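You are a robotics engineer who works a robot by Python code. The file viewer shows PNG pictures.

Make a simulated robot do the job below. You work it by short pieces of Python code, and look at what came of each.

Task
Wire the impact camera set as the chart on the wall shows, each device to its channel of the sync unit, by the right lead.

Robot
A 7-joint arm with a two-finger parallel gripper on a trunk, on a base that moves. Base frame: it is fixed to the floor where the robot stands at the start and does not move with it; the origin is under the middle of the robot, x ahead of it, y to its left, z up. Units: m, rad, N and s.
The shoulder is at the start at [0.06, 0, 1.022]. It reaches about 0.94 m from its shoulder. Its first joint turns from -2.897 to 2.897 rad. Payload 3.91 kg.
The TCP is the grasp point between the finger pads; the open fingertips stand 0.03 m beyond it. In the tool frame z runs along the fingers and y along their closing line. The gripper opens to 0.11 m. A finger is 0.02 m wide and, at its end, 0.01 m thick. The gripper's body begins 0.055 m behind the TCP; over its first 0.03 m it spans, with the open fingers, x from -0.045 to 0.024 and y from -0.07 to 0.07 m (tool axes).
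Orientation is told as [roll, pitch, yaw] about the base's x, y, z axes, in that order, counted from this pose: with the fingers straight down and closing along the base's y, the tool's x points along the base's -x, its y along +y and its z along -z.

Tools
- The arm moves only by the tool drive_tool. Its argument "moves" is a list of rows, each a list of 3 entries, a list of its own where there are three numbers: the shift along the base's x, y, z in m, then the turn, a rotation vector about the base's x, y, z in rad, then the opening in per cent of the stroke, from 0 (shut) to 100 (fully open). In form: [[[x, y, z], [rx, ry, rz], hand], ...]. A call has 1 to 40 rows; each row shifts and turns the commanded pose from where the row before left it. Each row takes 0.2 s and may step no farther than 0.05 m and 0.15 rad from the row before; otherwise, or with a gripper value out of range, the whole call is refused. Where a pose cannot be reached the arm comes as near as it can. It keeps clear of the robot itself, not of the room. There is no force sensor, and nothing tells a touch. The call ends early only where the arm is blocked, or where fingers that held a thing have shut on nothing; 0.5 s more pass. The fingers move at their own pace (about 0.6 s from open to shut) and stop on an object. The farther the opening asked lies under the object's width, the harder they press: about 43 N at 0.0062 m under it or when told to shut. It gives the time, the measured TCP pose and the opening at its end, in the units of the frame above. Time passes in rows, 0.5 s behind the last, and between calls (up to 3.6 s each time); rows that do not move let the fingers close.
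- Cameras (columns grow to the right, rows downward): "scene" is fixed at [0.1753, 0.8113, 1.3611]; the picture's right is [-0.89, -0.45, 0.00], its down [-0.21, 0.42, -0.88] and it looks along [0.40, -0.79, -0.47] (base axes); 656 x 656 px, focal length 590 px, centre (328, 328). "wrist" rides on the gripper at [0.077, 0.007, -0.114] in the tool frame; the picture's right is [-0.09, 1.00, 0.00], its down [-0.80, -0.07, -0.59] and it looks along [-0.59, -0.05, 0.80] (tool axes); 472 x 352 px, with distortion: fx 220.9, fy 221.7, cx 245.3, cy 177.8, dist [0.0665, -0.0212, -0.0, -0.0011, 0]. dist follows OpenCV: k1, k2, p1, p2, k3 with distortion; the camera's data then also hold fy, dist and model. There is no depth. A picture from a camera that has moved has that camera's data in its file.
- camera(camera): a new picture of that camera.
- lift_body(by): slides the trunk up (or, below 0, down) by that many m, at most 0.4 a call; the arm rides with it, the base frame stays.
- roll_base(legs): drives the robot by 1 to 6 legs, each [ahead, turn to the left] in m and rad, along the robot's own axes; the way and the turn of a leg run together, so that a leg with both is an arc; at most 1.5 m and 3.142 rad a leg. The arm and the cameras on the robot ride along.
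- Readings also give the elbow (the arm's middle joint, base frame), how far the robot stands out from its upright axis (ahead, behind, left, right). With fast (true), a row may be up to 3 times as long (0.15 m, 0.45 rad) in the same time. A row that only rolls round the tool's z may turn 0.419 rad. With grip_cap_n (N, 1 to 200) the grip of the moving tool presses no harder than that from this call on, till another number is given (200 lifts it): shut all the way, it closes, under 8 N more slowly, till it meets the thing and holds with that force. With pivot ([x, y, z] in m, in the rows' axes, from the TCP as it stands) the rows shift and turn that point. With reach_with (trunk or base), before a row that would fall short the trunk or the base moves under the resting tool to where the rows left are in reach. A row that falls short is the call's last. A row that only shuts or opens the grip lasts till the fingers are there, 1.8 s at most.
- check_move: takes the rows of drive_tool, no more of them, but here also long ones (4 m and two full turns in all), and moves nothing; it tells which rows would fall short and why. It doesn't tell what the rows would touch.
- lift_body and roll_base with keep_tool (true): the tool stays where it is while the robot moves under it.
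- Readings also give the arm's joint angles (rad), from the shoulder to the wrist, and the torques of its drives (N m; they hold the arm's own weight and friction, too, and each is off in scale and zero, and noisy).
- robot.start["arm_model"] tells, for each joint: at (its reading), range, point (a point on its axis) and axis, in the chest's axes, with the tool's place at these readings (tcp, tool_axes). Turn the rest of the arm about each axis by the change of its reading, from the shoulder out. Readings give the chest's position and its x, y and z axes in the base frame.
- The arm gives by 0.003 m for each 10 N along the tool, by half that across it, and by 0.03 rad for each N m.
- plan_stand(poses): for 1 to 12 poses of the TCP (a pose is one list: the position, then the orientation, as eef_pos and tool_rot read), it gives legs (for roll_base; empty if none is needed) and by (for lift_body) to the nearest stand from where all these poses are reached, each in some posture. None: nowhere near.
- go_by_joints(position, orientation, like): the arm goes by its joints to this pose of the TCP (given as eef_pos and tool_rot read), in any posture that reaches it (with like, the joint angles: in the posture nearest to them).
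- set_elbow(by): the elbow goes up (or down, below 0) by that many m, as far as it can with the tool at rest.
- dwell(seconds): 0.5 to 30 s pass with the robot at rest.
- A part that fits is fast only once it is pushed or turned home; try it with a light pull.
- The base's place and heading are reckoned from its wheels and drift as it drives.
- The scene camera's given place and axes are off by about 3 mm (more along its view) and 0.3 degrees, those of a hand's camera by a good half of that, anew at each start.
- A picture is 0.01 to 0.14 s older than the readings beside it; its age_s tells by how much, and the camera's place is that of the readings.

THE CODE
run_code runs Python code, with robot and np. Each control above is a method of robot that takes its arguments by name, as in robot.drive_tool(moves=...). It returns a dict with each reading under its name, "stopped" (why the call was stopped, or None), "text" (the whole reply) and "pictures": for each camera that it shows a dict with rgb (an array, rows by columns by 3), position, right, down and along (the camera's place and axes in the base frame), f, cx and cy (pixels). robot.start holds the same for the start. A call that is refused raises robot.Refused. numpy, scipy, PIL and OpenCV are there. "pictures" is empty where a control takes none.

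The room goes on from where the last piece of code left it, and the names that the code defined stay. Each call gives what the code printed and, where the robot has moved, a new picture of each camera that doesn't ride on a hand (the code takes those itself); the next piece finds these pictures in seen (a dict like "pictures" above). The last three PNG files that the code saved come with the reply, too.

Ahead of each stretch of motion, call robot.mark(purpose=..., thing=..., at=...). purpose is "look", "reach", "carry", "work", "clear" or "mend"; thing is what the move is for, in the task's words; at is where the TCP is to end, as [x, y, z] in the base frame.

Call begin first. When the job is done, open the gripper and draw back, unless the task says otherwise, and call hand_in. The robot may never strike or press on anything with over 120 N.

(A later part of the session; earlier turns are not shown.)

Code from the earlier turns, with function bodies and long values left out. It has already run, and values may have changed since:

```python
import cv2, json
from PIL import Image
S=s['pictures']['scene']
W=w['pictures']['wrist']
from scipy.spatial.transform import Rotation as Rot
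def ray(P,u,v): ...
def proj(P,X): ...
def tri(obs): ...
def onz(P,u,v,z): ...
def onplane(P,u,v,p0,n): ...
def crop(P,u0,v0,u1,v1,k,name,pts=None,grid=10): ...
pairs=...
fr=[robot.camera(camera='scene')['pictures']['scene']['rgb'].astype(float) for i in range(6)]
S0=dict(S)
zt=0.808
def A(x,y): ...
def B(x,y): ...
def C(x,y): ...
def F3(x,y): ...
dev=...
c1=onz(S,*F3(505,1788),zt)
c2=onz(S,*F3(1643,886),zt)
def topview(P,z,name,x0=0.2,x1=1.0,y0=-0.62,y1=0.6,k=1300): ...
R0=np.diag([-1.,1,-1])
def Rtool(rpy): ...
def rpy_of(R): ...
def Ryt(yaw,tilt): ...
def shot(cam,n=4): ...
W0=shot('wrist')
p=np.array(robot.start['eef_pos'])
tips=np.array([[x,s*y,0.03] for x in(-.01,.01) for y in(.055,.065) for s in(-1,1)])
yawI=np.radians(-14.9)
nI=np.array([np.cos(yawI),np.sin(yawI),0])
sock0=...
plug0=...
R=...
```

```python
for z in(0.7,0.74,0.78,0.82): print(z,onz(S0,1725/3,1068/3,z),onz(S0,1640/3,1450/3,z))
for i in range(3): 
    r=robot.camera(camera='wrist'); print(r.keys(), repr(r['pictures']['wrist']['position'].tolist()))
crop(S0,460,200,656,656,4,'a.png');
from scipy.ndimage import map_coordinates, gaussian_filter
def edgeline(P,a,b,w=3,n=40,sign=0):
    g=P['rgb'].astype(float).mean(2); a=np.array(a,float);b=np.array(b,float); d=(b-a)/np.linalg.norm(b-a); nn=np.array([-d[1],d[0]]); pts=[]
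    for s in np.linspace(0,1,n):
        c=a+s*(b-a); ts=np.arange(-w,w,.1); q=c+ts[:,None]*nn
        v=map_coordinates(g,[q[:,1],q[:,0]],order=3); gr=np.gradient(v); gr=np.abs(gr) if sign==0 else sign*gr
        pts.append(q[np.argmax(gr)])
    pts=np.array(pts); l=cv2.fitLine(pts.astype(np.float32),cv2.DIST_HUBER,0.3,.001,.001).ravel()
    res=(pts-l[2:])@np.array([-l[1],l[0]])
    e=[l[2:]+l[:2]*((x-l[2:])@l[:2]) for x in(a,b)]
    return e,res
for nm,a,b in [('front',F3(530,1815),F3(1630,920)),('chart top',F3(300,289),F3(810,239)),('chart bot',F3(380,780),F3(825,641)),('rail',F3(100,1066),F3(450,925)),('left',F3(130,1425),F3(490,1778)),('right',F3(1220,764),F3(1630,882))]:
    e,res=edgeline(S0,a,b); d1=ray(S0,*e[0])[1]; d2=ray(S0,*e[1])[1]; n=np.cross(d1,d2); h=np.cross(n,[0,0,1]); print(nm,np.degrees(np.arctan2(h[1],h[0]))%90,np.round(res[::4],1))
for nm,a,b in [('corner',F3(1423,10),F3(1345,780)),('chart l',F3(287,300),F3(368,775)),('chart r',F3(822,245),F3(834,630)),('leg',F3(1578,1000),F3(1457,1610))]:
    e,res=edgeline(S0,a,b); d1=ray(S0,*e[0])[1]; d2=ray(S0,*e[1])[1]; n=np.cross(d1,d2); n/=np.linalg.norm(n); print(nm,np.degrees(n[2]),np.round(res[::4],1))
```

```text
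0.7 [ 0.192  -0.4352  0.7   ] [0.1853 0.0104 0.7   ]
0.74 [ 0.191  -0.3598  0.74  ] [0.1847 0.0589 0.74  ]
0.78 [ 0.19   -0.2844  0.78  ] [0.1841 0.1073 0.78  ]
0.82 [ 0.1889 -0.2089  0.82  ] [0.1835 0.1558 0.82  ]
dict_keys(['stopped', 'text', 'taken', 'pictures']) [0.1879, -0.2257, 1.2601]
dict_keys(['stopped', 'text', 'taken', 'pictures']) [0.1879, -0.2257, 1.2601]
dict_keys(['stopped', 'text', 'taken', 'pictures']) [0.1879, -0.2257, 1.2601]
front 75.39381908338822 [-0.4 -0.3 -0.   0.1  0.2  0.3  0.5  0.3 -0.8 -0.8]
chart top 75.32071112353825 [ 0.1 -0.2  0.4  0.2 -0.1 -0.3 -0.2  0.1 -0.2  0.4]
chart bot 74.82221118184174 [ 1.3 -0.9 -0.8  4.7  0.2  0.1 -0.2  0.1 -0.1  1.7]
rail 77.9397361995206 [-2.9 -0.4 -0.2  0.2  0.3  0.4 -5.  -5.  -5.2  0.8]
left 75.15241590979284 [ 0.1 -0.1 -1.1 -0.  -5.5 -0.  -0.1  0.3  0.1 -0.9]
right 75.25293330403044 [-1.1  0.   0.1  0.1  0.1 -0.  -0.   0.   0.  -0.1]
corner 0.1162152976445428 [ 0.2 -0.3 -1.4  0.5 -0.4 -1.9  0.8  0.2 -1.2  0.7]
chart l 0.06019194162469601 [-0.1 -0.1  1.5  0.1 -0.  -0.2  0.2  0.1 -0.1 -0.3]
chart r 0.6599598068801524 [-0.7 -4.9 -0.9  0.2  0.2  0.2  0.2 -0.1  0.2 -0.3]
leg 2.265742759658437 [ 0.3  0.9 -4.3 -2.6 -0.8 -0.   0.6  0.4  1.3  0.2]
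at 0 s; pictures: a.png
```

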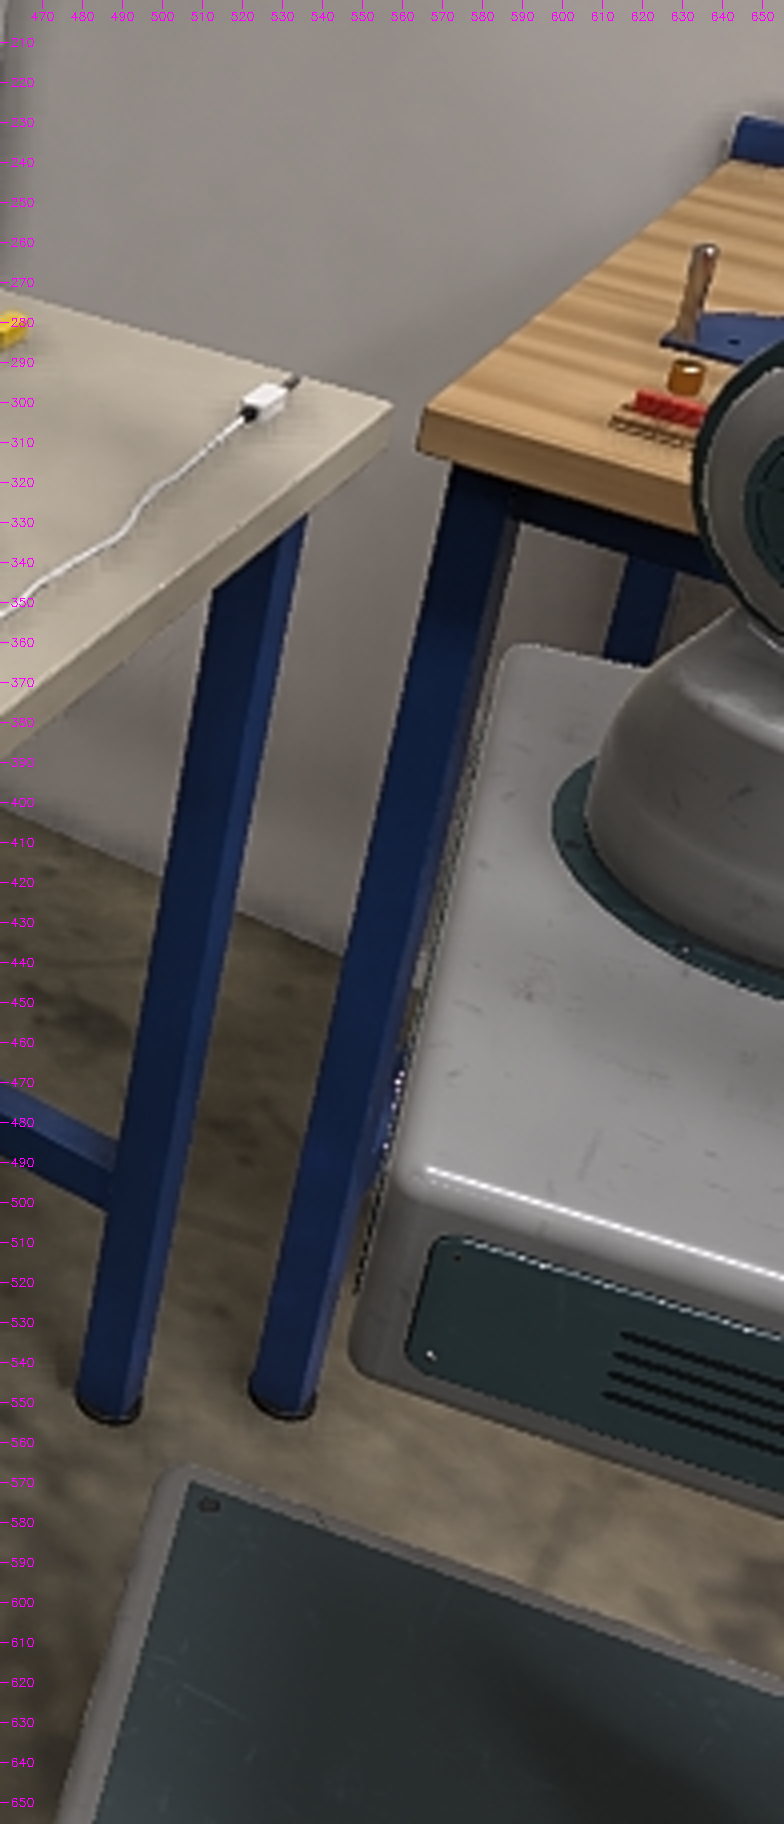

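```python
LOG=[]
robot.mark(purpose='reach',thing='blue lead',at=[0.395,-0.231,1.145])
r=robot.roll_base(legs=[[0.13,0.0]])
print(r['text'])
W1=shot('wrist'); S1=shot('scene')
p=np.array(r['eef_pos']);R=Rtool(r['tool_rot'])
print((W1['position']-p)@R, W1['right']@R, W1['down']@R, W1['along']@R)
crop(W1,0,0,472,352,3,'a.png',grid=20); 
uv=proj(S1,p+tips@R.T); u,v=uv.mean(0).astype(int)
crop(S1,u-30,v-35,u+30,v+20,14,'b.png',uv);
```

```text
t: 1.7
eef_pos: [0.3932, -0.2302, 1.1444]
tool_rot: [0.0, 0.0, 0.002]
finger_gap: 0.1099
joint angles: [0.419, -0.218, -0.354, 2.026, -0.079, 1.321, -0.747]
joint torques: [0.0, -5.16, 0.72, -6.96, -0.03, 0.08, 0.04]
elbow: [0.1405, 0.0034, 1.4002]
trunk travel left (down, up): [-0.467, 0.143]
robot x, y, heading: [0.131, 0.0001, -0.002]
stands out: [0.319, 0.25, 0.258, 0.301]
chest position: [0.1279, 0.0009, 1.0214]
chest axes: [[1.0, 0.0011, 0.0002], [-0.0011, 1.0, 0.0], [-0.0002, 0.0, 1.0]]
[ 0.0772  0.0059 -0.116 ] [-0.0906  0.9959  0.    ] [-0.801  -0.0729 -0.5943] [-0.5918 -0.0538  0.8042]
at 2 s; pictures: scene, a.png, b.png
```

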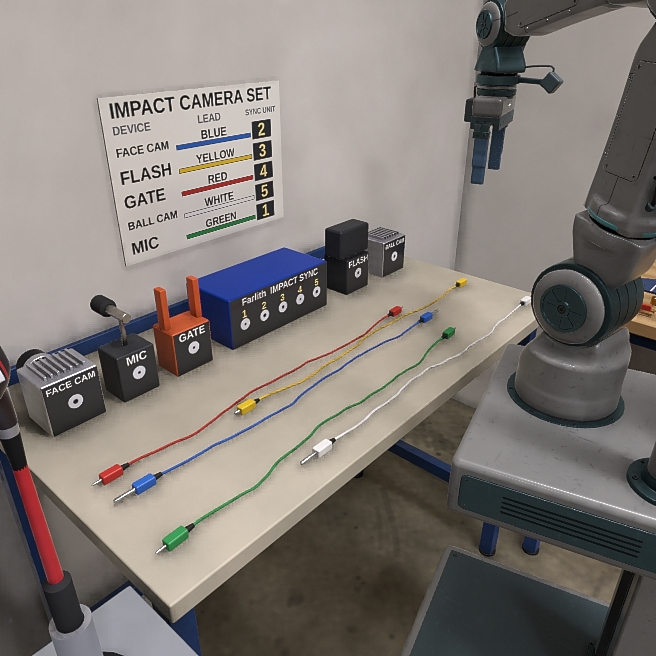

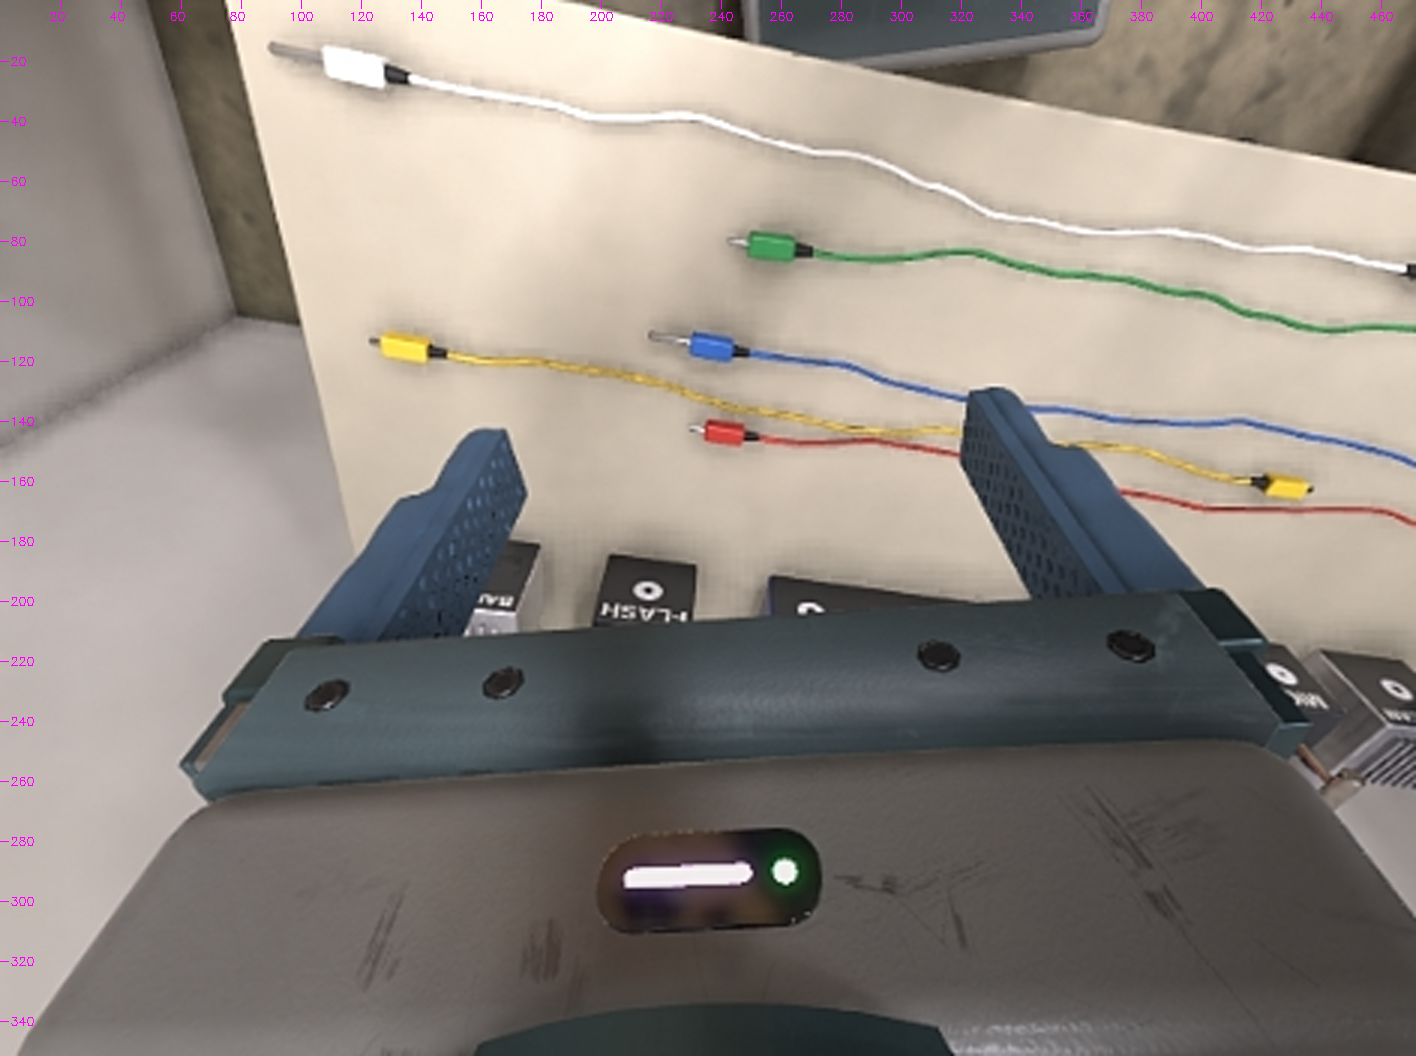

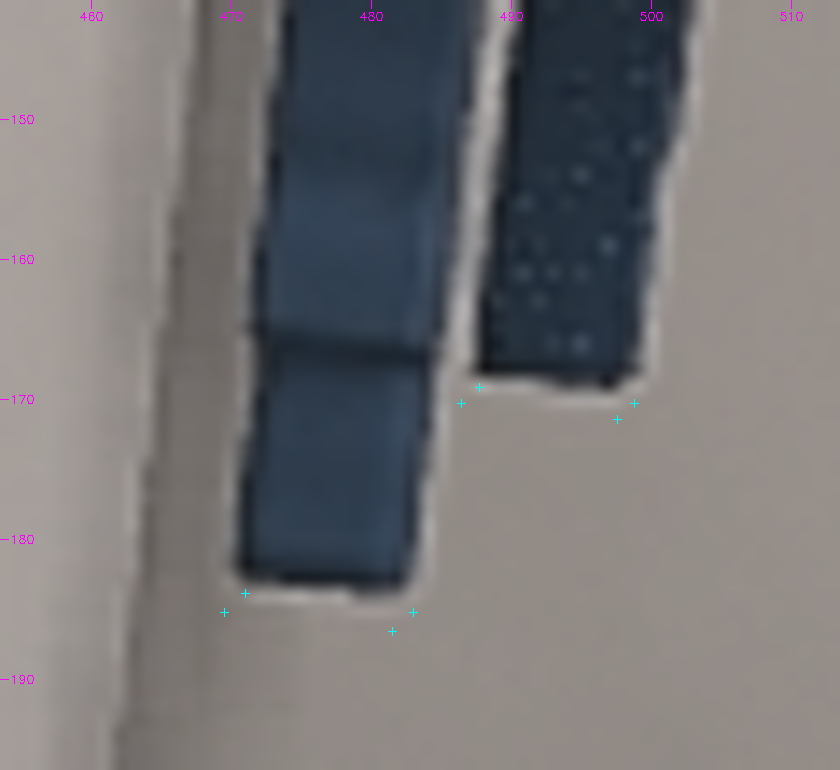

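```python
print({k:v for k,v in W1.items() if k not in('rgb','flt')})
r_roll=r
pp={'whiteR':((1549,884),(443,309),(354,66)),'greenR':((1323,978),(781,429),(771,247)),'blueR':((1256,935),(729,499),(711,346)),'redR':((1165,916),(739,563),(724,433)),'facecam':((222,1181),(1334,774),(1397,689))}
for k,(a,b,c) in pp.items():
    print(k,tri([(W0,*F3(*b)),(W1,*F3(*c))]),tri([(S0,*F3(*a)),(W1,*F3(*c))]))
from scipy.interpolate import PchipInterpolator, CubicSpline
GZ=0.026   # grasp point along the fingers, from the TCP
TILT=np.radians(20)
class St: pass
st=St(); st.p=np.array([0.3931,-0.2318,1.1453]); st.R=Rtool([0,0,0]); st.yaw=0.;st.tilt=0.; st.roll=0.; st.hand=100.
def Rytr(yaw,tilt,roll=0.): return Rot.from_euler('z',yaw).as_matrix()@Rot.from_euler('x',roll).as_matrix()@Rtool([0,-tilt,0])
def Gc(): return st.p+st.R[:,2]*GZ
def bez(P,s):
    P=np.array(P,float)
    while len(P)>1: P=P[:-1]*(1-s)+P[1:]*s
    return P[0]
def plan(G,yaw=None,tilt=None,hand=None,via=(),n=None,v=0.04,w=0.13,rot_span=(0,1),hand_span=(0,1),roll=None):
    yaw=st.yaw if yaw is None else yaw; tilt=st.tilt if tilt is None else tilt; hand=st.hand if hand is None else hand; roll=st.roll if roll is None else roll
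    P=[Gc()]+[np.array(x,float) for x in via]+[np.array(G,float)]
    ease=lambda s: 0.35*s+0.65*(3*s*s-2*s**3)
    span=lambda s,ab: float(np.clip((s-ab[0])/(ab[1]-ab[0]),0,1))
    for N in ([n] if n else range(1,41)):
        rows=[];p=st.p.copy();R=st.R.copy();ok=True
        for i in range(1,N+1):
            s=i/N; e=ease(span(s,rot_span))
            R2=Rytr(st.yaw+e*(yaw-st.yaw),st.tilt+e*(tilt-st.tilt),st.roll+e*(roll-st.roll)); p2=bez(P,ease(s))-R2[:,2]*GZ
            dp=p2-p; rv=Rot.from_matrix(R2@R.T).as_rotvec()
            if np.linalg.norm(dp)>v or np.linalg.norm(rv)>w: ok=False
            rows.append([dp.tolist(),rv.tolist(),float(st.hand+span(s,hand_span)*(hand-st.hand))]); p,R=p2,R2
        if ok: break
    return rows,(p,R,yaw,tilt,hand,roll)
def run(rows,end,**kw):
    r=robot.drive_tool(moves=rows,**kw)
    st.p,st.R,st.yaw,st.tilt,st.hand,st.roll=end; st.r=r
    Rm=Rtool(r['tool_rot'])
    print(f"rows {len(rows)} t {r['t']} stopped {r['stopped']} G {Gc()} dpos(mm) {np.round((np.array(r['eef_pos'])-st.p)*1e3,1)} drot(mrad) {np.round(Rot.from_matrix(Rm@st.R.T).as_rotvec()*1e3,1)} gap {r['finger_gap']}\n  q {r['joint angles']} tq {r['joint torques']} chest {r['chest position']}")
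    if r['stopped']: print(r['text'])
    return r
def go(G,cap=None,**kw):
    rows,end=plan(G,**kw)
    return run(rows,end,**({'grip_cap_n':cap} if cap else {}))
V={}
def look(name,scene=True):
    W=shot('wrist'); d=dict(W=W,p=st.p.copy(),R=st.R.copy(),r={k:v for k,v in st.r.items() if k!='pictures'},G=Gc())
    if scene: d['S']=shot('scene')
    V[name]=d
    print(' cam in cmd tool',(W['position']-st.p)@st.R*1e3, W['along']@st.R, W['right']@st.R)
    return W
def up(P,name,k=3,box=(0,0,472,300),pts=None):
    # wrist picture turned upright, ticks in raw pixel coordinates
    u0,v0,u1,v1=box
    im=cv2.resize(P['rgb'][v0:v1,u0:u1],None,fx=k,fy=k,interpolation=cv2.INTER_CUBIC)[::-1,::-1].copy()
    g=20 if k<6 else 10
    for u in range((u0//g+1)*g,u1,g):
        x=int((u1-u-.5)*k); cv2.line(im,(x,0),(x,8),(255,0,255),1); cv2.putText(im,str(u),(x-12,20),0,0.4,(255,0,255),1)
    for v in range((v0//g+1)*g,v1,g):
        y=int((v1-v-.5)*k); cv2.line(im,(0,y),(8,y),(255,0,255),1); cv2.putText(im,str(v),(10,y+4),0,0.4,(255,0,255),1)
    if pts is not None:
        for p in np.atleast_2d(pts):
            if abs(p[0])<2000 and abs(p[1])<2000: cv2.drawMarker(im,(int((u1-p[0]-.5)*k),int((v1-p[1]-.5)*k)),(0,255,255),cv2.MARKER_CROSS,9,1)
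    if name: Image.fromarray(im).save(name)
    return im
a=onz(W1,*F3(650,335),.815); b=onz(W1,*F3(748,352),.815); print(a,b,np.degrees(np.arctan2(*(a-b)[1::-1])))
rows,end=plan([0.497,-0.252,0.875],yaw=np.radians(-104.8),tilt=TILT,hand=32,via=[[0.48,-0.24,1.03]])
print(len(rows),robot.check_move(moves=rows)['text'])
```

```text
{'position': array([ 0.316 , -0.2245,  1.2604]), 'right': array([0.0886, 0.9961, 0.    ]), 'down': array([ 0.8011, -0.0713,  0.5943]), 'along': array([ 0.5919, -0.0526, -0.8042]), 'f': 220.9, 'cx': 245.3, 'cy': 177.8, 'fy': 221.7, 'dist': array([ 0.0665, -0.0212, -0.    , -0.0011,  0.    ]), 'model': 'radial', 'age_s': 0.042}
whiteR (array([ 0.3158, -0.4308,  0.8145]), [0.0003, 0.0003]) (array([ 0.3256, -0.423 ,  0.8265]), [0.01, 0.01])
greenR (array([ 0.4236, -0.213 ,  0.8112]), [0.0004, 0.0004]) (array([ 0.4309, -0.2116,  0.8204]), [0.0093, 0.0093])
blueR (array([ 0.4843, -0.2582,  0.8087]), [0.0003, 0.0003]) (array([ 0.4918, -0.2563,  0.8175]), [0.0102, 0.0102])
redR (array([ 0.5529, -0.2561,  0.807 ]), [0.0003, 0.0003]) (array([ 0.559 , -0.2544,  0.8172]), [0.0102, 0.0102])
facecam (array([0.837 , 0.3141, 0.8505]), [0.0002, 0.0002]) (array([0.8471, 0.32  , 0.8525]), [0.0076, 0.0076])
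[ 0.4708 -0.2979  0.815 ] [ 0.4883 -0.2324  0.815 ] -104.96048098654906
19 every row is in reach
at 2 s; pictures: scene
```

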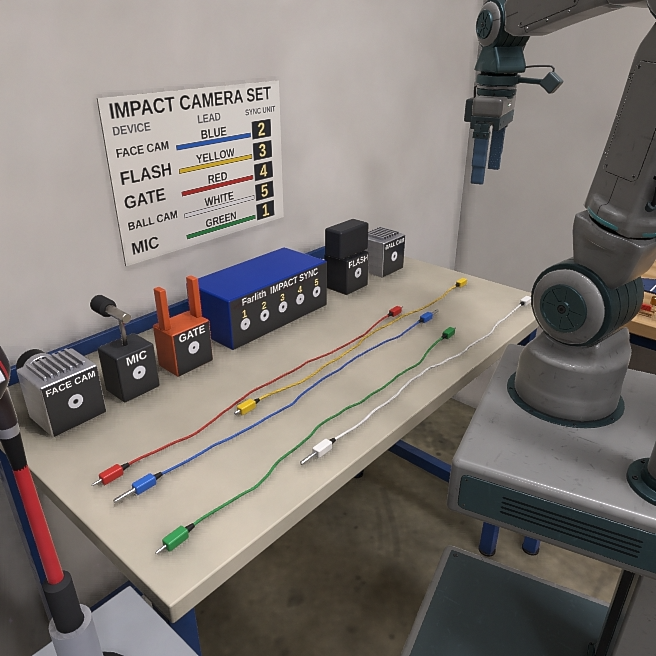

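```python
V['start']=dict(W=W0,S=S0,p=np.array([0.265,-0.2318,1.1453]),R=Rtool([0,0,0]),r={k:v for k,v in robot.start.items() if k!='pictures'})
V['rolled']=dict(W=W1,S=S1,p=st.p.copy(),R=st.R.copy(),r={k:v for k,v in r_roll.items() if k!='pictures'})
def mark(purpose,thing,G,yaw=None,tilt=None):
    R=Rytr(st.yaw if yaw is None else yaw,TILT if tilt is None else tilt)
    robot.mark(purpose=purpose,thing=thing,at=[round(float(x),4) for x in np.array(G)-R[:,2]*GZ])
mark('reach','blue lead',[0.498,-0.262,0.816],np.radians(-104.8))
go([0.501,-0.250,0.875],yaw=np.radians(-104.8),tilt=TILT,hand=30,via=[[0.485,-0.235,1.03]])
W=look('blueR_hover')
up(W,'a.png')
uv=proj(S0,st.p+np.array([[x,s*y,0.03] for x in(-.01,.01) for y in(.0165,.0265) for s in(-1,1)])@st.R.T); u,v=uv.mean(0).astype(int)
crop(V['blueR_hover']['S'],u-45,v-35,u+45,v+50,10,'b.png',uv);
```

```text
rows 19 t 5.8 stopped None G [ 0.501 -0.25   0.875] dpos(mm) [ 0.8  0.9 -0.2] drot(mrad) [ 3.7  1.9 -2.9] gap 0.0326
  q [0.225, 0.342, -0.291, 2.255, -0.49, 0.531, 1.759] tq [0.56, -13.03, -1.07, -4.2, -0.18, 0.12, 0.06] chest [0.1284, 0.0009, 1.0214]
 cam in cmd tool [  77.3007    6.4163 -115.2573] [-0.5907 -0.0555  0.8051] [-0.091   0.9959  0.0019]
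at 6 s; pictures: scene, a.png, b.png
```

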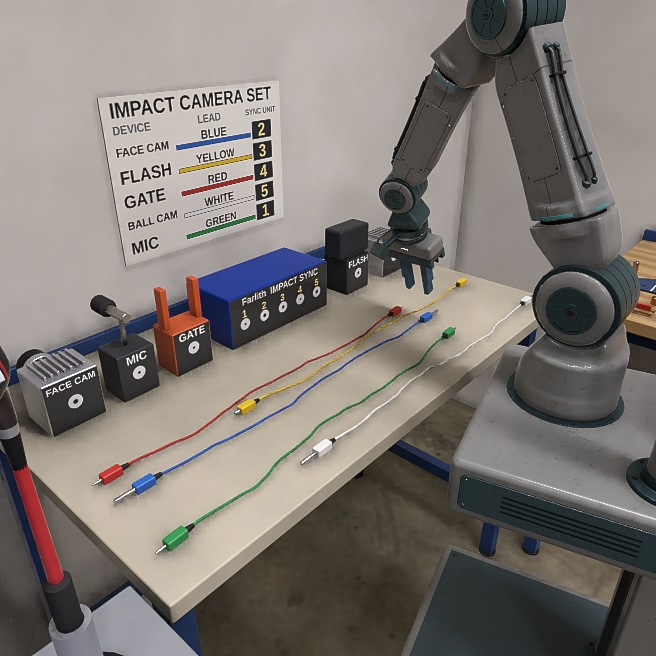

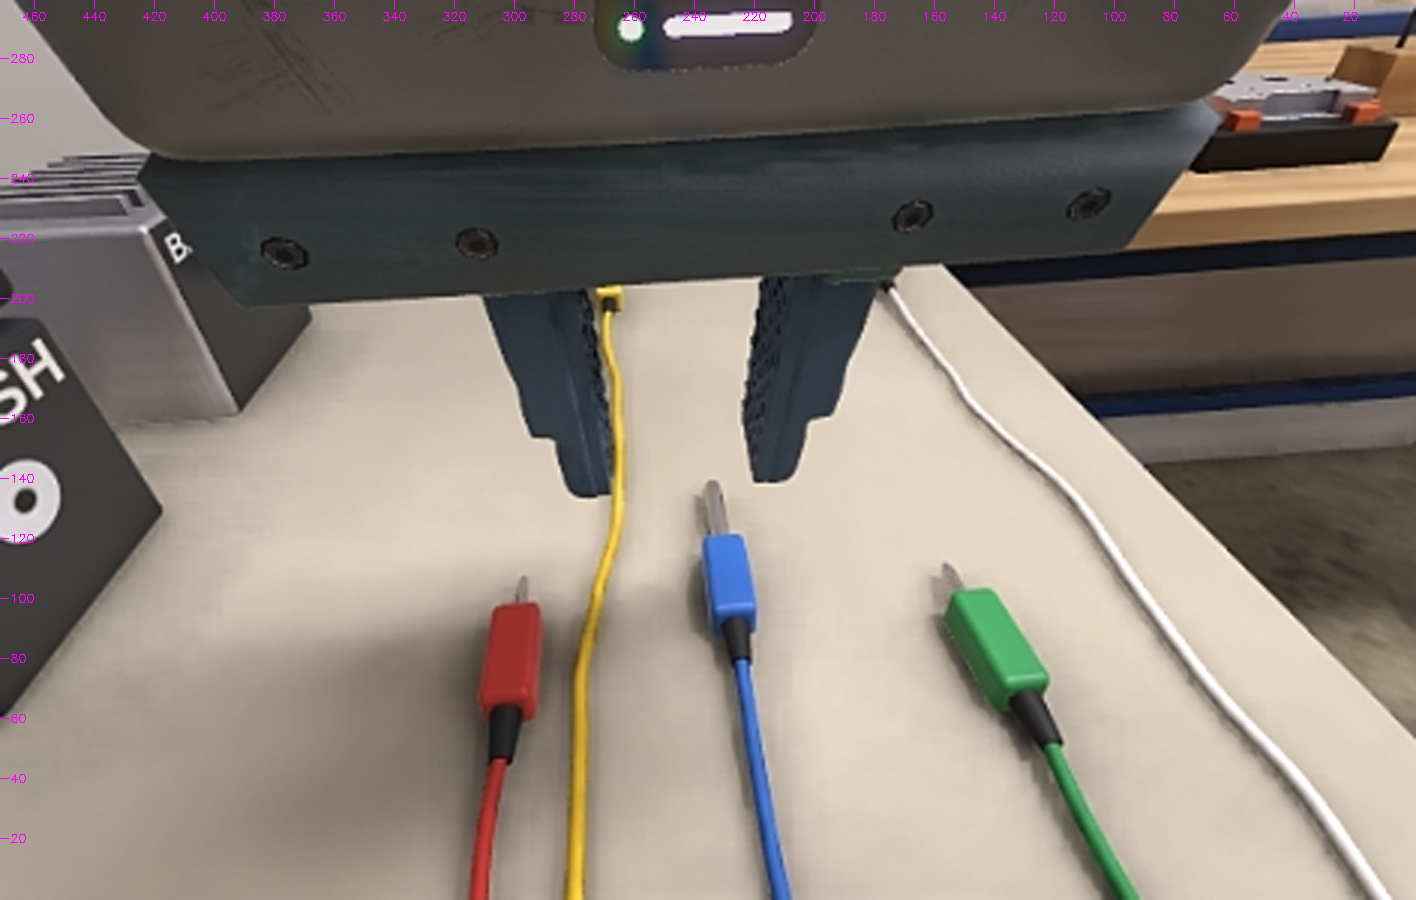

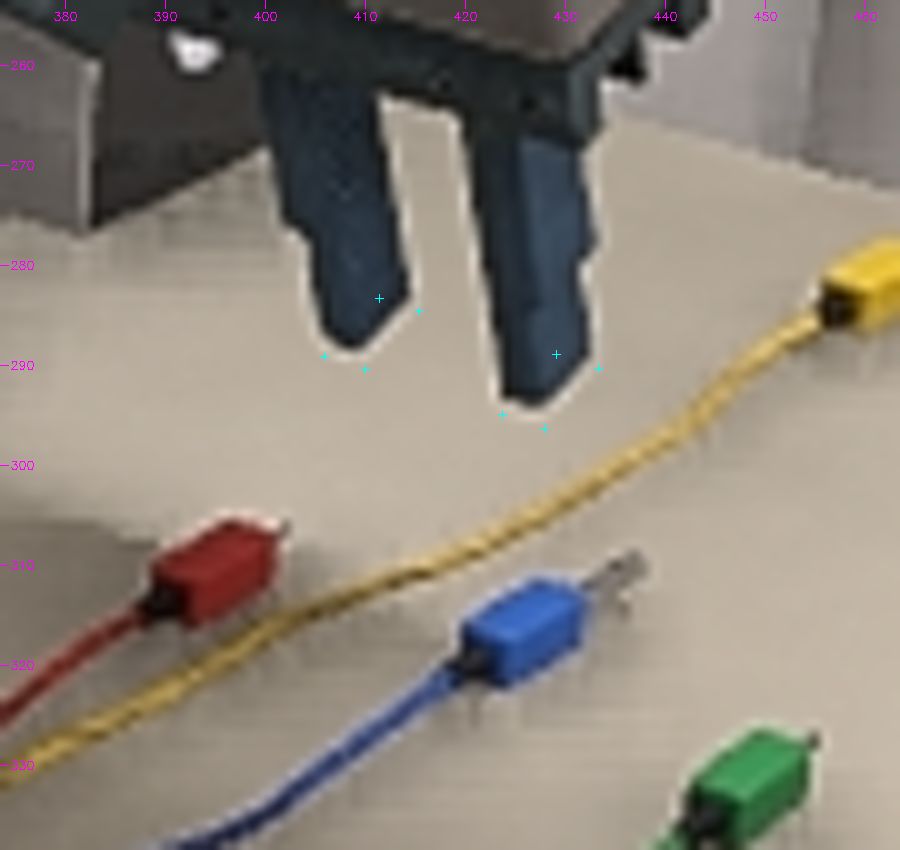

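```python
W2=V['blueR_hover']['W']
crop(W2,110,35,320,150,8,'a.png')
im=np.vstack([crop(W1,205,70,305,155,8,None),crop(W0,205,125,305,200,8,None)])
im2=np.vstack([crop(W1,190,170,290,215,8,None),crop(W2,372,105,472,220,8,None)])
Image.fromarray(np.hstack([im,im2])).save('b.png')
```

```text
at 6 s; pictures: a.png, b.png
```

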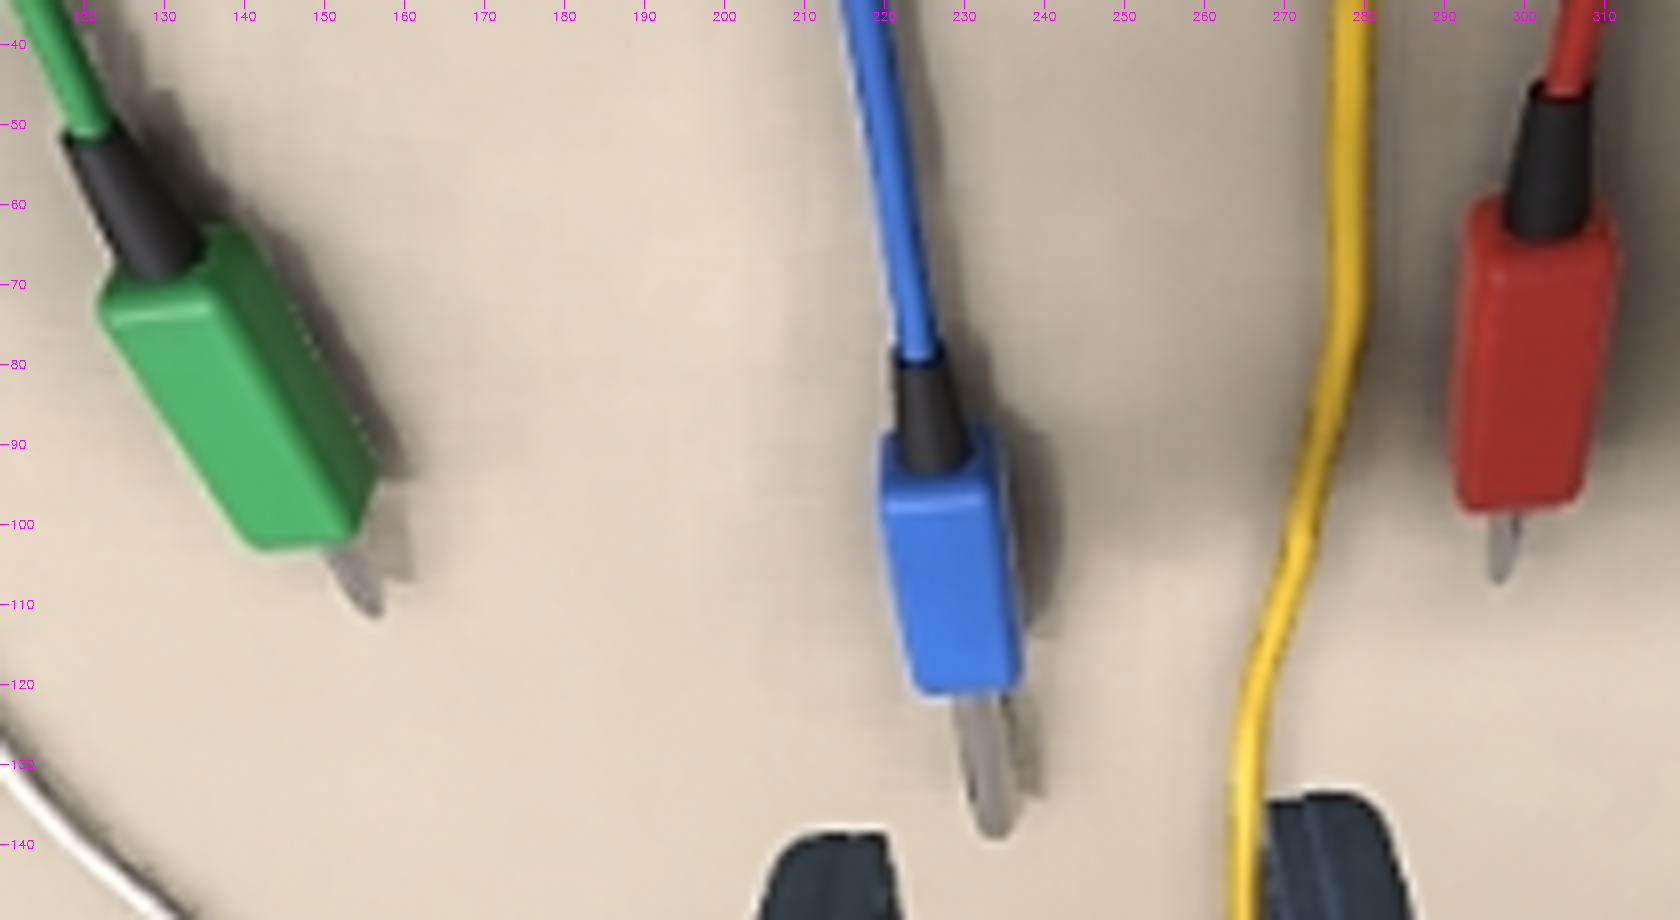

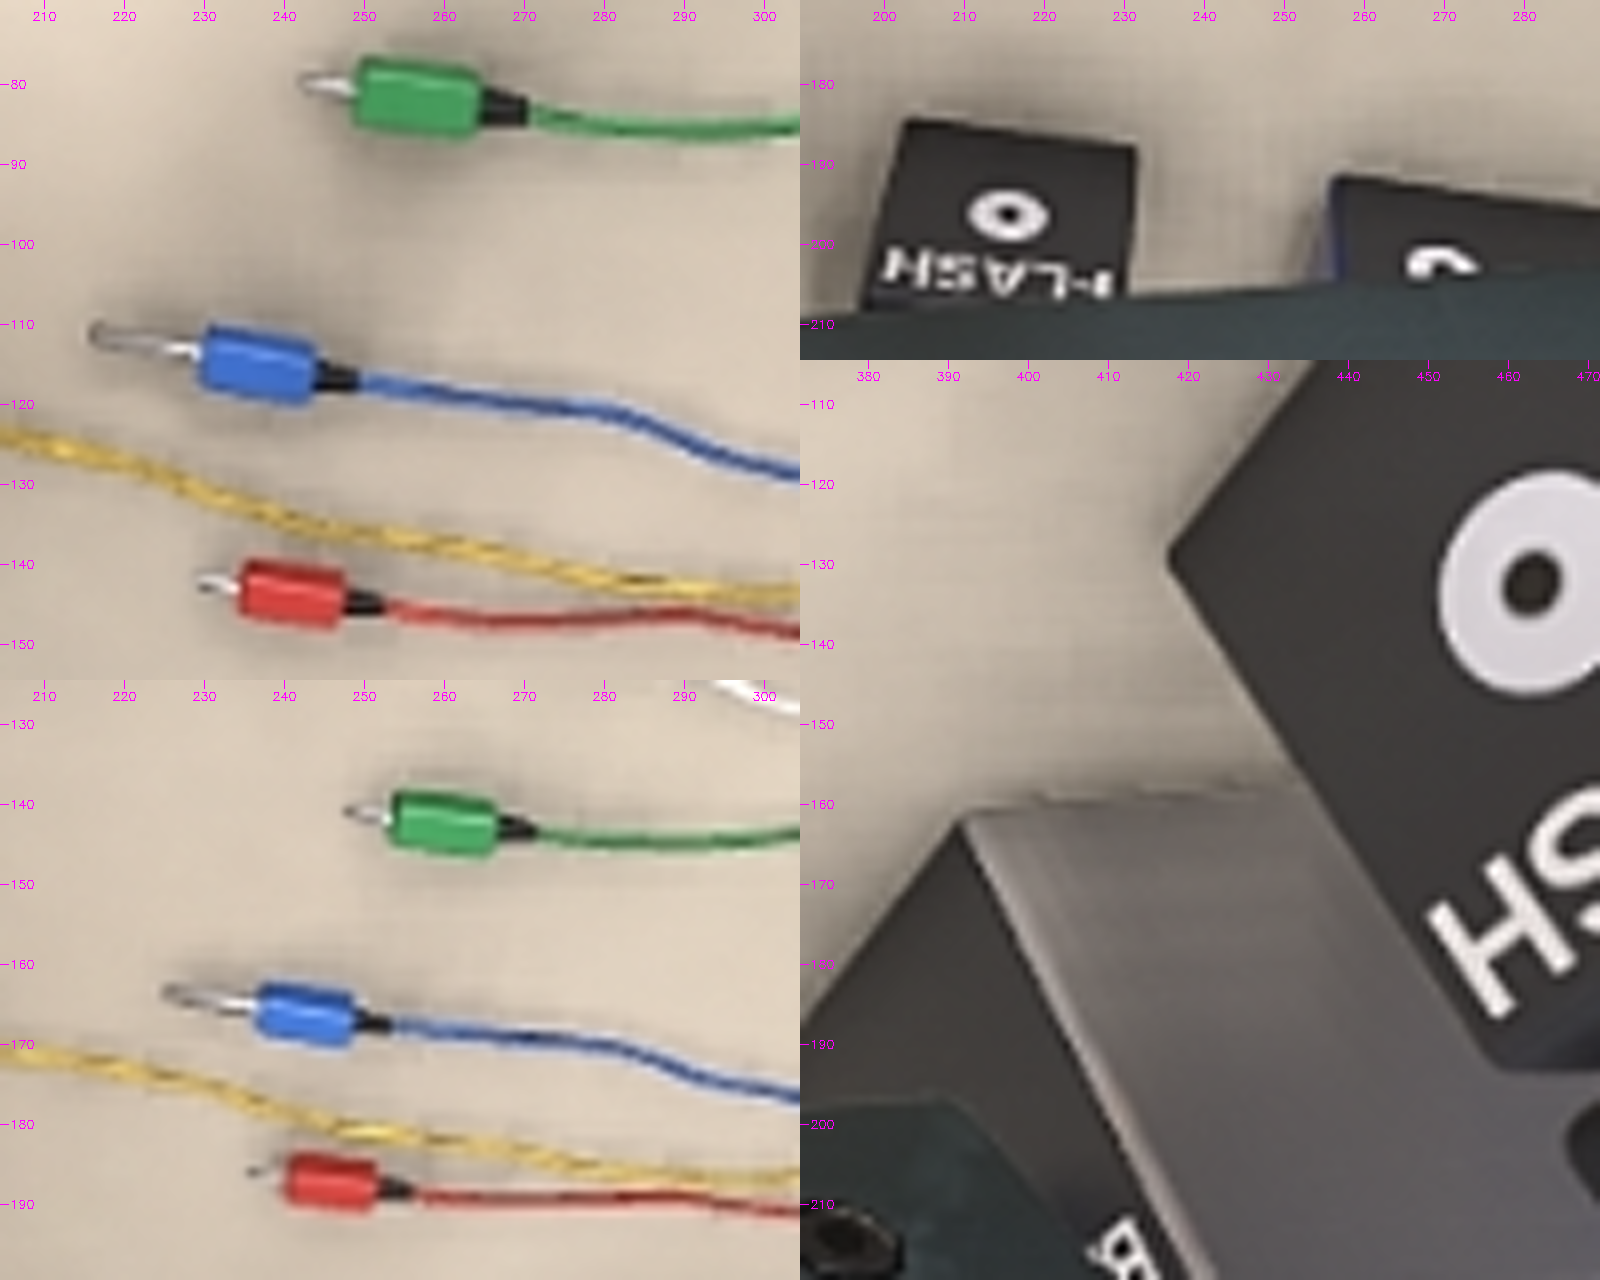

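```python
from scipy.optimize import least_squares
def px(u0,v0,k,ox=0,oy=0): return lambda x,y:(u0+(x-ox)/k-.5,v0+(y-oy)/k-.5)
a2=px(110,35,8); b1=px(205,70,8); b0=px(205,125,8,0,680); c1=px(190,170,8,800,0); c2=px(372,105,8,800,360); sD=px(380,260,9)
U3=lambda x,y:(472-x/3-.5,300-y/3-.5)
OBS=[]
def add(name,view,uv,s=0.5): OBS.append((name,view,np.array(uv,float),s))
for nm,s_,w0,w1,w2 in [('p_gRtip',(684,610),(344,810),(298,81),(379,615)),('p_gRboot',(566,695),(538,833),(530,112),(92,133)),('p_bRtip',(523,453),(162,992),(90,334),(998,835)),('p_bRboot',(360,552),(393,1026),(359,382),(917,353)),('p_rRtip',(207,419),(246,1170),(195,579),(1497,583)),('p_rRboot',(80,494),(413,1191),(385,606),(1562,88))]:
    add(nm,'S',sD(*s_)); add(nm,'start',b0(*w0)); add(nm,'rolled',b1(*w1)); add(nm,'blueR_hover',a2(*w2))
add('s_flash','rolled',c1(1008,214),.3); add('s_flash','blueR_hover',c2(1532,584),.3)
for k,nm in zip(['face','mic','gate','flash','ball'],['face','mic','gate','flash','ball']): add('s_'+nm,'S',dev[k][2][0],.3)
for i in range(5): add(f's_s{i+1}','S',dev['sync'][2][i],.3)
add('s_face','start',F3(1334,774)); add('s_face','rolled',F3(1397,689)); add('s_mic','rolled',F3(1281,673))
add('t_flashR','S',dev['flash'][1]); add('t_flashR','rolled',c1(905,118)); add('t_flashR','blueR_hover',c2(1164,558),.8)
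add('t_flashL','S',dev['flash'][0]); add('t_flashL','rolled',c1(1138,146))
add('t_syncR','S',dev['sync'][1]); add('t_syncR','rolled',c1(1333,173))
add('t_ballL','S',dev['ball'][0]); add('t_ballL','rolled',F3(541,544)); add('t_ballL','blueR_hover',c2(962,812),1)
add('t_ballR','S',dev['ball'][1]); add('t_ballR','blueR_hover',U3(313,318),1)
add('p_wR','S',sD(1316,364));add('p_wR','start',F3(443,309));add('p_wR','rolled',F3(354,66))
add('p_wL','S',C(1455,347));add('p_wL','start',F3(1352,456),.8)
add('p_yL','S',C(999,101));add('p_yL','rolled',F3(1286,487),.8)
add('p_yR','S',sD(735,205));add('p_yR','rolled',F3(405,347));add('p_yR','blueR_hover',U3(609,297),1)
# nominal mount
Cn=np.array([0.0772,0.0066,-0.1148]); An=np.array([[-0.0884,0.9961,0],[-0.8008,-0.0712,-0.5947],[-0.5924,-0.0526,0.8039]]).T
u_,_,vt=np.linalg.svd(An); An=u_@vt
def mk(P,pos,Ax,**kw):
    Q=dict(P); Q.update(position=pos,right=Ax[:,0],down=Ax[:,1],along=Ax[:,2]); Q.update(kw); return Q
def axes(P):
    M=np.array([P['right'],P['down'],P['along']]).T; u,_,vt=np.linalg.svd(M); return u@vt
rv=lambda w: Rot.from_rotvec(w).as_matrix()
def toolpose(d):
    # mean of the two readings (pose reading and the camera's place)
    Rc=axes(d['W'])@An.T; pc=d['W']['position']-Rc@Cn
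    Rr=Rtool(d['r']['tool_rot']); pr=np.array(d['r']['eef_pos'])
    return (pc+pr)/2, rv(Rot.from_matrix(Rr@Rc.T).as_rotvec()/2)@Rc
CAL={}
def bundle(verbose=True,sp=0.0005,sr=0.0015):
    views=sorted({o[1] for o in OBS}-{'S'}); names=sorted({o[0] for o in OBS})
    zc={'t':0.808,'p':0.815,'s':0.8495}
    X0=[]
    for n in names:
        o=[o for o in OBS if o[0]==n][0]; P=S0 if o[1]=='S' else V[o[1]]['W']; X0.append(onz(P,*o[2],zc.get(n[0],0.88)))
    TP={v:toolpose(V[v]) for v in views}
    ng=22
    x0=np.concatenate([np.zeros(16),[0.808,0.007,0.042,np.radians(-14.8),0.734,0.0495],np.zeros(6*len(views)),np.ravel(X0)])
    byv={v:[o for o in OBS if o[1]==v] for v in views+['S']}
    idx={v:[names.index(o[0]) for o in byv[v]] for v in byv}; uv={v:np.array([o[2] for o in byv[v]]) for v in byv}; sg={v:np.array([o[3] for o in byv[v]])[:,None] for v in byv}
    AS=axes(S0)
    def cams(x):
        C=Cn+x[0:3]; A=rv(x[3:6])@An; K=dict(f=220.9*(1+x[12]),fy=221.7*(1+x[12]),cx=245.3+x[13],cy=177.8+x[14])
        out={'S':mk(S0,S0['position']+x[6:9],rv(x[9:12])@AS,f=590.2*(1+x[15]),cx=327.5,cy=327.5)}; tp={}
        for i,v in enumerate(views):
            e=x[ng+6*i:ng+6*i+6]; p=TP[v][0]+e[:3]; R=rv(e[3:])@TP[v][1]; tp[v]=(p,R)
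            out[v]=mk(V[v]['W'],p+R@C,R@A,**K)
        return out,C,A,K,tp
    def f(x):
        cs,C,A,K,tp=cams(x); X=x[ng+6*len(views):].reshape(-1,3); res=[]
        for v in byv: res.append(((np.atleast_2d(proj(cs[v],X[idx[v]]))-uv[v])/sg[v]).ravel())
        res+= [x[0:3]/0.003,x[3:6]/0.02,x[6:9]/0.005,x[9:12]/0.008,[x[12]/0.005,x[13]/1,x[14]/1,x[15]/0.005,(x[17]-0.007)/0.001]]
        for i,v in enumerate(views):
            e=x[ng+6*i:ng+6*i+6]; k=3 if v=='start' else 1; res+=[e[:3]/(sp*np.array([k,k,1])),e[3:]/sr]
        nn=np.array([np.cos(x[19]),np.sin(x[19]),0]); tt=np.array([-nn[1],nn[0],0]); rr=[]
        for n,Xi in zip(names,X):
            if n[0]=='t': rr.append((Xi[2]-x[16])/0.0007)
            if n[0]=='p': rr.append((Xi[2]-x[16]-x[17])/0.0005)
            if n[0]=='s': rr+=[(Xi[2]-x[16]-x[18])/0.0001,(Xi@nn-x[20])/0.0003]
        for i in range(1,5): rr.append(((X[names.index(f's_s{i}')]-X[names.index(f's_s{i+1}')])@tt-x[21])/0.00005)
        # finger symmetry: both pads' edges mirror about tool y=0
        Pt=mk(W0,C,A,**K)
        for (uva,uvb,gap) in FING:
            a=onplane(Pt,*uva,[0.01,0,0],np.array([1.,0,0])); b=onplane(Pt,*uvb,[0.01,0,0],np.array([1.,0,0]))
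            rr+=[(a[1]+b[1])/2/0.0003,(a[2]-b[2])/0.0012]
        res.append(rr)
        return np.concatenate([np.ravel(r) for r in res])
    sol=least_squares(f,x0,x_scale='jac',loss='soft_l1',f_scale=2); x=sol.x
    sd=np.sqrt(np.diag(np.linalg.pinv(sol.jac.T@sol.jac,rcond=1e-18)))
    cs,C,A,K,tp=cams(x); X=x[ng+6*len(views):].reshape(-1,3)
    CAL.update(cs=cs,C=C,A=A,K=K,tp=tp,X=dict(zip(names,X)),zt=x[16],hp=x[17],hs=x[18],yaw=x[19],d=x[20],pitch=x[21])
    print('cost',round(sol.cost,1),'n',len(sol.fun)-len(x))
    print('mount mm',x[:3]*1e3,sd[:3]*1e3,'deg',np.degrees(x[3:6]),np.degrees(sd[3:6])); print('scene mm',x[6:9]*1e3,'deg',np.degrees(x[9:12]),'K',x[12:16]); print('zt,hp,hs,yaw,d,pitch',x[16:22],np.degrees(x[19]),sd[16:22]*1e3)
    if verbose:
        for v in byv:
            e=np.atleast_2d(proj(cs[v],X[idx[v]]))-uv[v]; print(v,'rms',np.sqrt((e**2).mean()).round(2),[(o[0],np.round(q,1)) for o,q in zip(byv[v],e) if np.abs(q).max()>1], (x[ng+6*views.index(v):][:6]*1e3).round(1) if v!='S' else '')
f4=px(60,100,4)
FING=[(a2(885,833),a2(1265,800),0.0326),(f4(433,173),f4(1052,121),0.1099)]
bundle()
for n,X in CAL['X'].items(): print(n,X)
Pt=mk(W0,CAL['C'],CAL['A'],**CAL['K'])
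for uva,uvb,g in FING+[(f4(463,260),f4(1041,217),.1099)]: print(onplane(Pt,*uva,[0,-g/2,0],np.array([0,1.,0])),onplane(Pt,*uvb,[0,g/2,0],np.array([0,1.,0])))
```

```text
cost 13.1 n 85
mount mm [ 3.2158  0.9207 -2.0875] [1.8268 0.6186 2.7192] deg [ 0.11   -0.23   -0.0274] [0.163  0.2463 0.2025]
scene mm [ 3.8354  2.5177 -3.486 ] deg [-0.1537  0.2076 -0.0594] K [-0.0014  0.089   0.2621  0.001 ]
zt,hp,hs,yaw,d,pitch [ 0.8021  0.0065  0.043  -0.2568  0.7346  0.0498] -14.713640100012368 [3.2455 0.7667 0.8872 3.8636 1.4932 0.356 ]
blueR_hover rms 0.56 [('p_yR', array([0.2, 2.4]))] [ 0.   0.1  0.2 -0.2  0.3  0.8]
rolled rms 0.14 [] [ 0.  -0.1 -0.  -0.1 -0.3 -0.5]
start rms 0.17 [] [-1.   0.2 -0.1 -0.3  0.5  0.1]
S rms 0.21 [] 
p_bRboot [ 0.4906 -0.231   0.8086]
p_bRtip [ 0.4719 -0.3     0.8087]
p_gRboot [ 0.4282 -0.1855  0.8087]
p_gRtip [ 0.4165 -0.2397  0.8084]
p_rRboot [ 0.5576 -0.2286  0.8087]
p_rRtip [ 0.5439 -0.2824  0.8087]
p_wL [0.4851 0.2151 0.8087]
p_wR [ 0.3145 -0.4341  0.8087]
p_yL [0.639  0.1794 0.8086]
p_yR [ 0.4675 -0.4686  0.8084]
s_ball [ 0.6372 -0.4657  0.8452]
s_face [0.8451 0.3258 0.8452]
s_flash [ 0.6726 -0.331   0.8452]
s_gate [0.7894 0.1138 0.8452]
s_mic [0.8172 0.2198 0.8452]
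s_s1 [ 0.759  -0.0019  0.8452]
s_s2 [ 0.7464 -0.0501  0.8452]
s_s3 [ 0.7337 -0.0983  0.8452]
s_s4 [ 0.7211 -0.1465  0.8452]
s_s5 [ 0.7084 -0.1947  0.8452]
t_ballL [ 0.6489 -0.4253  0.8022]
t_ballR [ 0.6272 -0.5085  0.8022]
t_flashL [ 0.6832 -0.2936  0.8023]
t_flashR [ 0.6642 -0.3686  0.8022]
t_syncR [ 0.7013 -0.2288  0.8021]
[ 0.0123 -0.0163  0.0224] [0.0149 0.0163 0.0176]
[ 0.0101 -0.0549  0.0266] [0.0102 0.0549 0.0273]
[-0.0087 -0.0549  0.0268] [-0.0084  0.0549  0.0263]
at 6 s; pictures: none, as the robot has not moved
```

```python
im=np.vstack([np.hstack([crop(W0,u-15,v-12,u+15,v+12,12,None,grid=5) for u,v in[(108,231),(167,227),(312,218),(376,215)]]),np.hstack([crop(W1,135,135,195,215,12,None,grid=5),crop(W1,310,122,370,202,12,None,grid=5)])])
Image.fromarray(im).save('a.png')
crop(W2,175,125,315,215,10,'b.png');
```

```text
at 6 s; pictures: a.png, b.png
```

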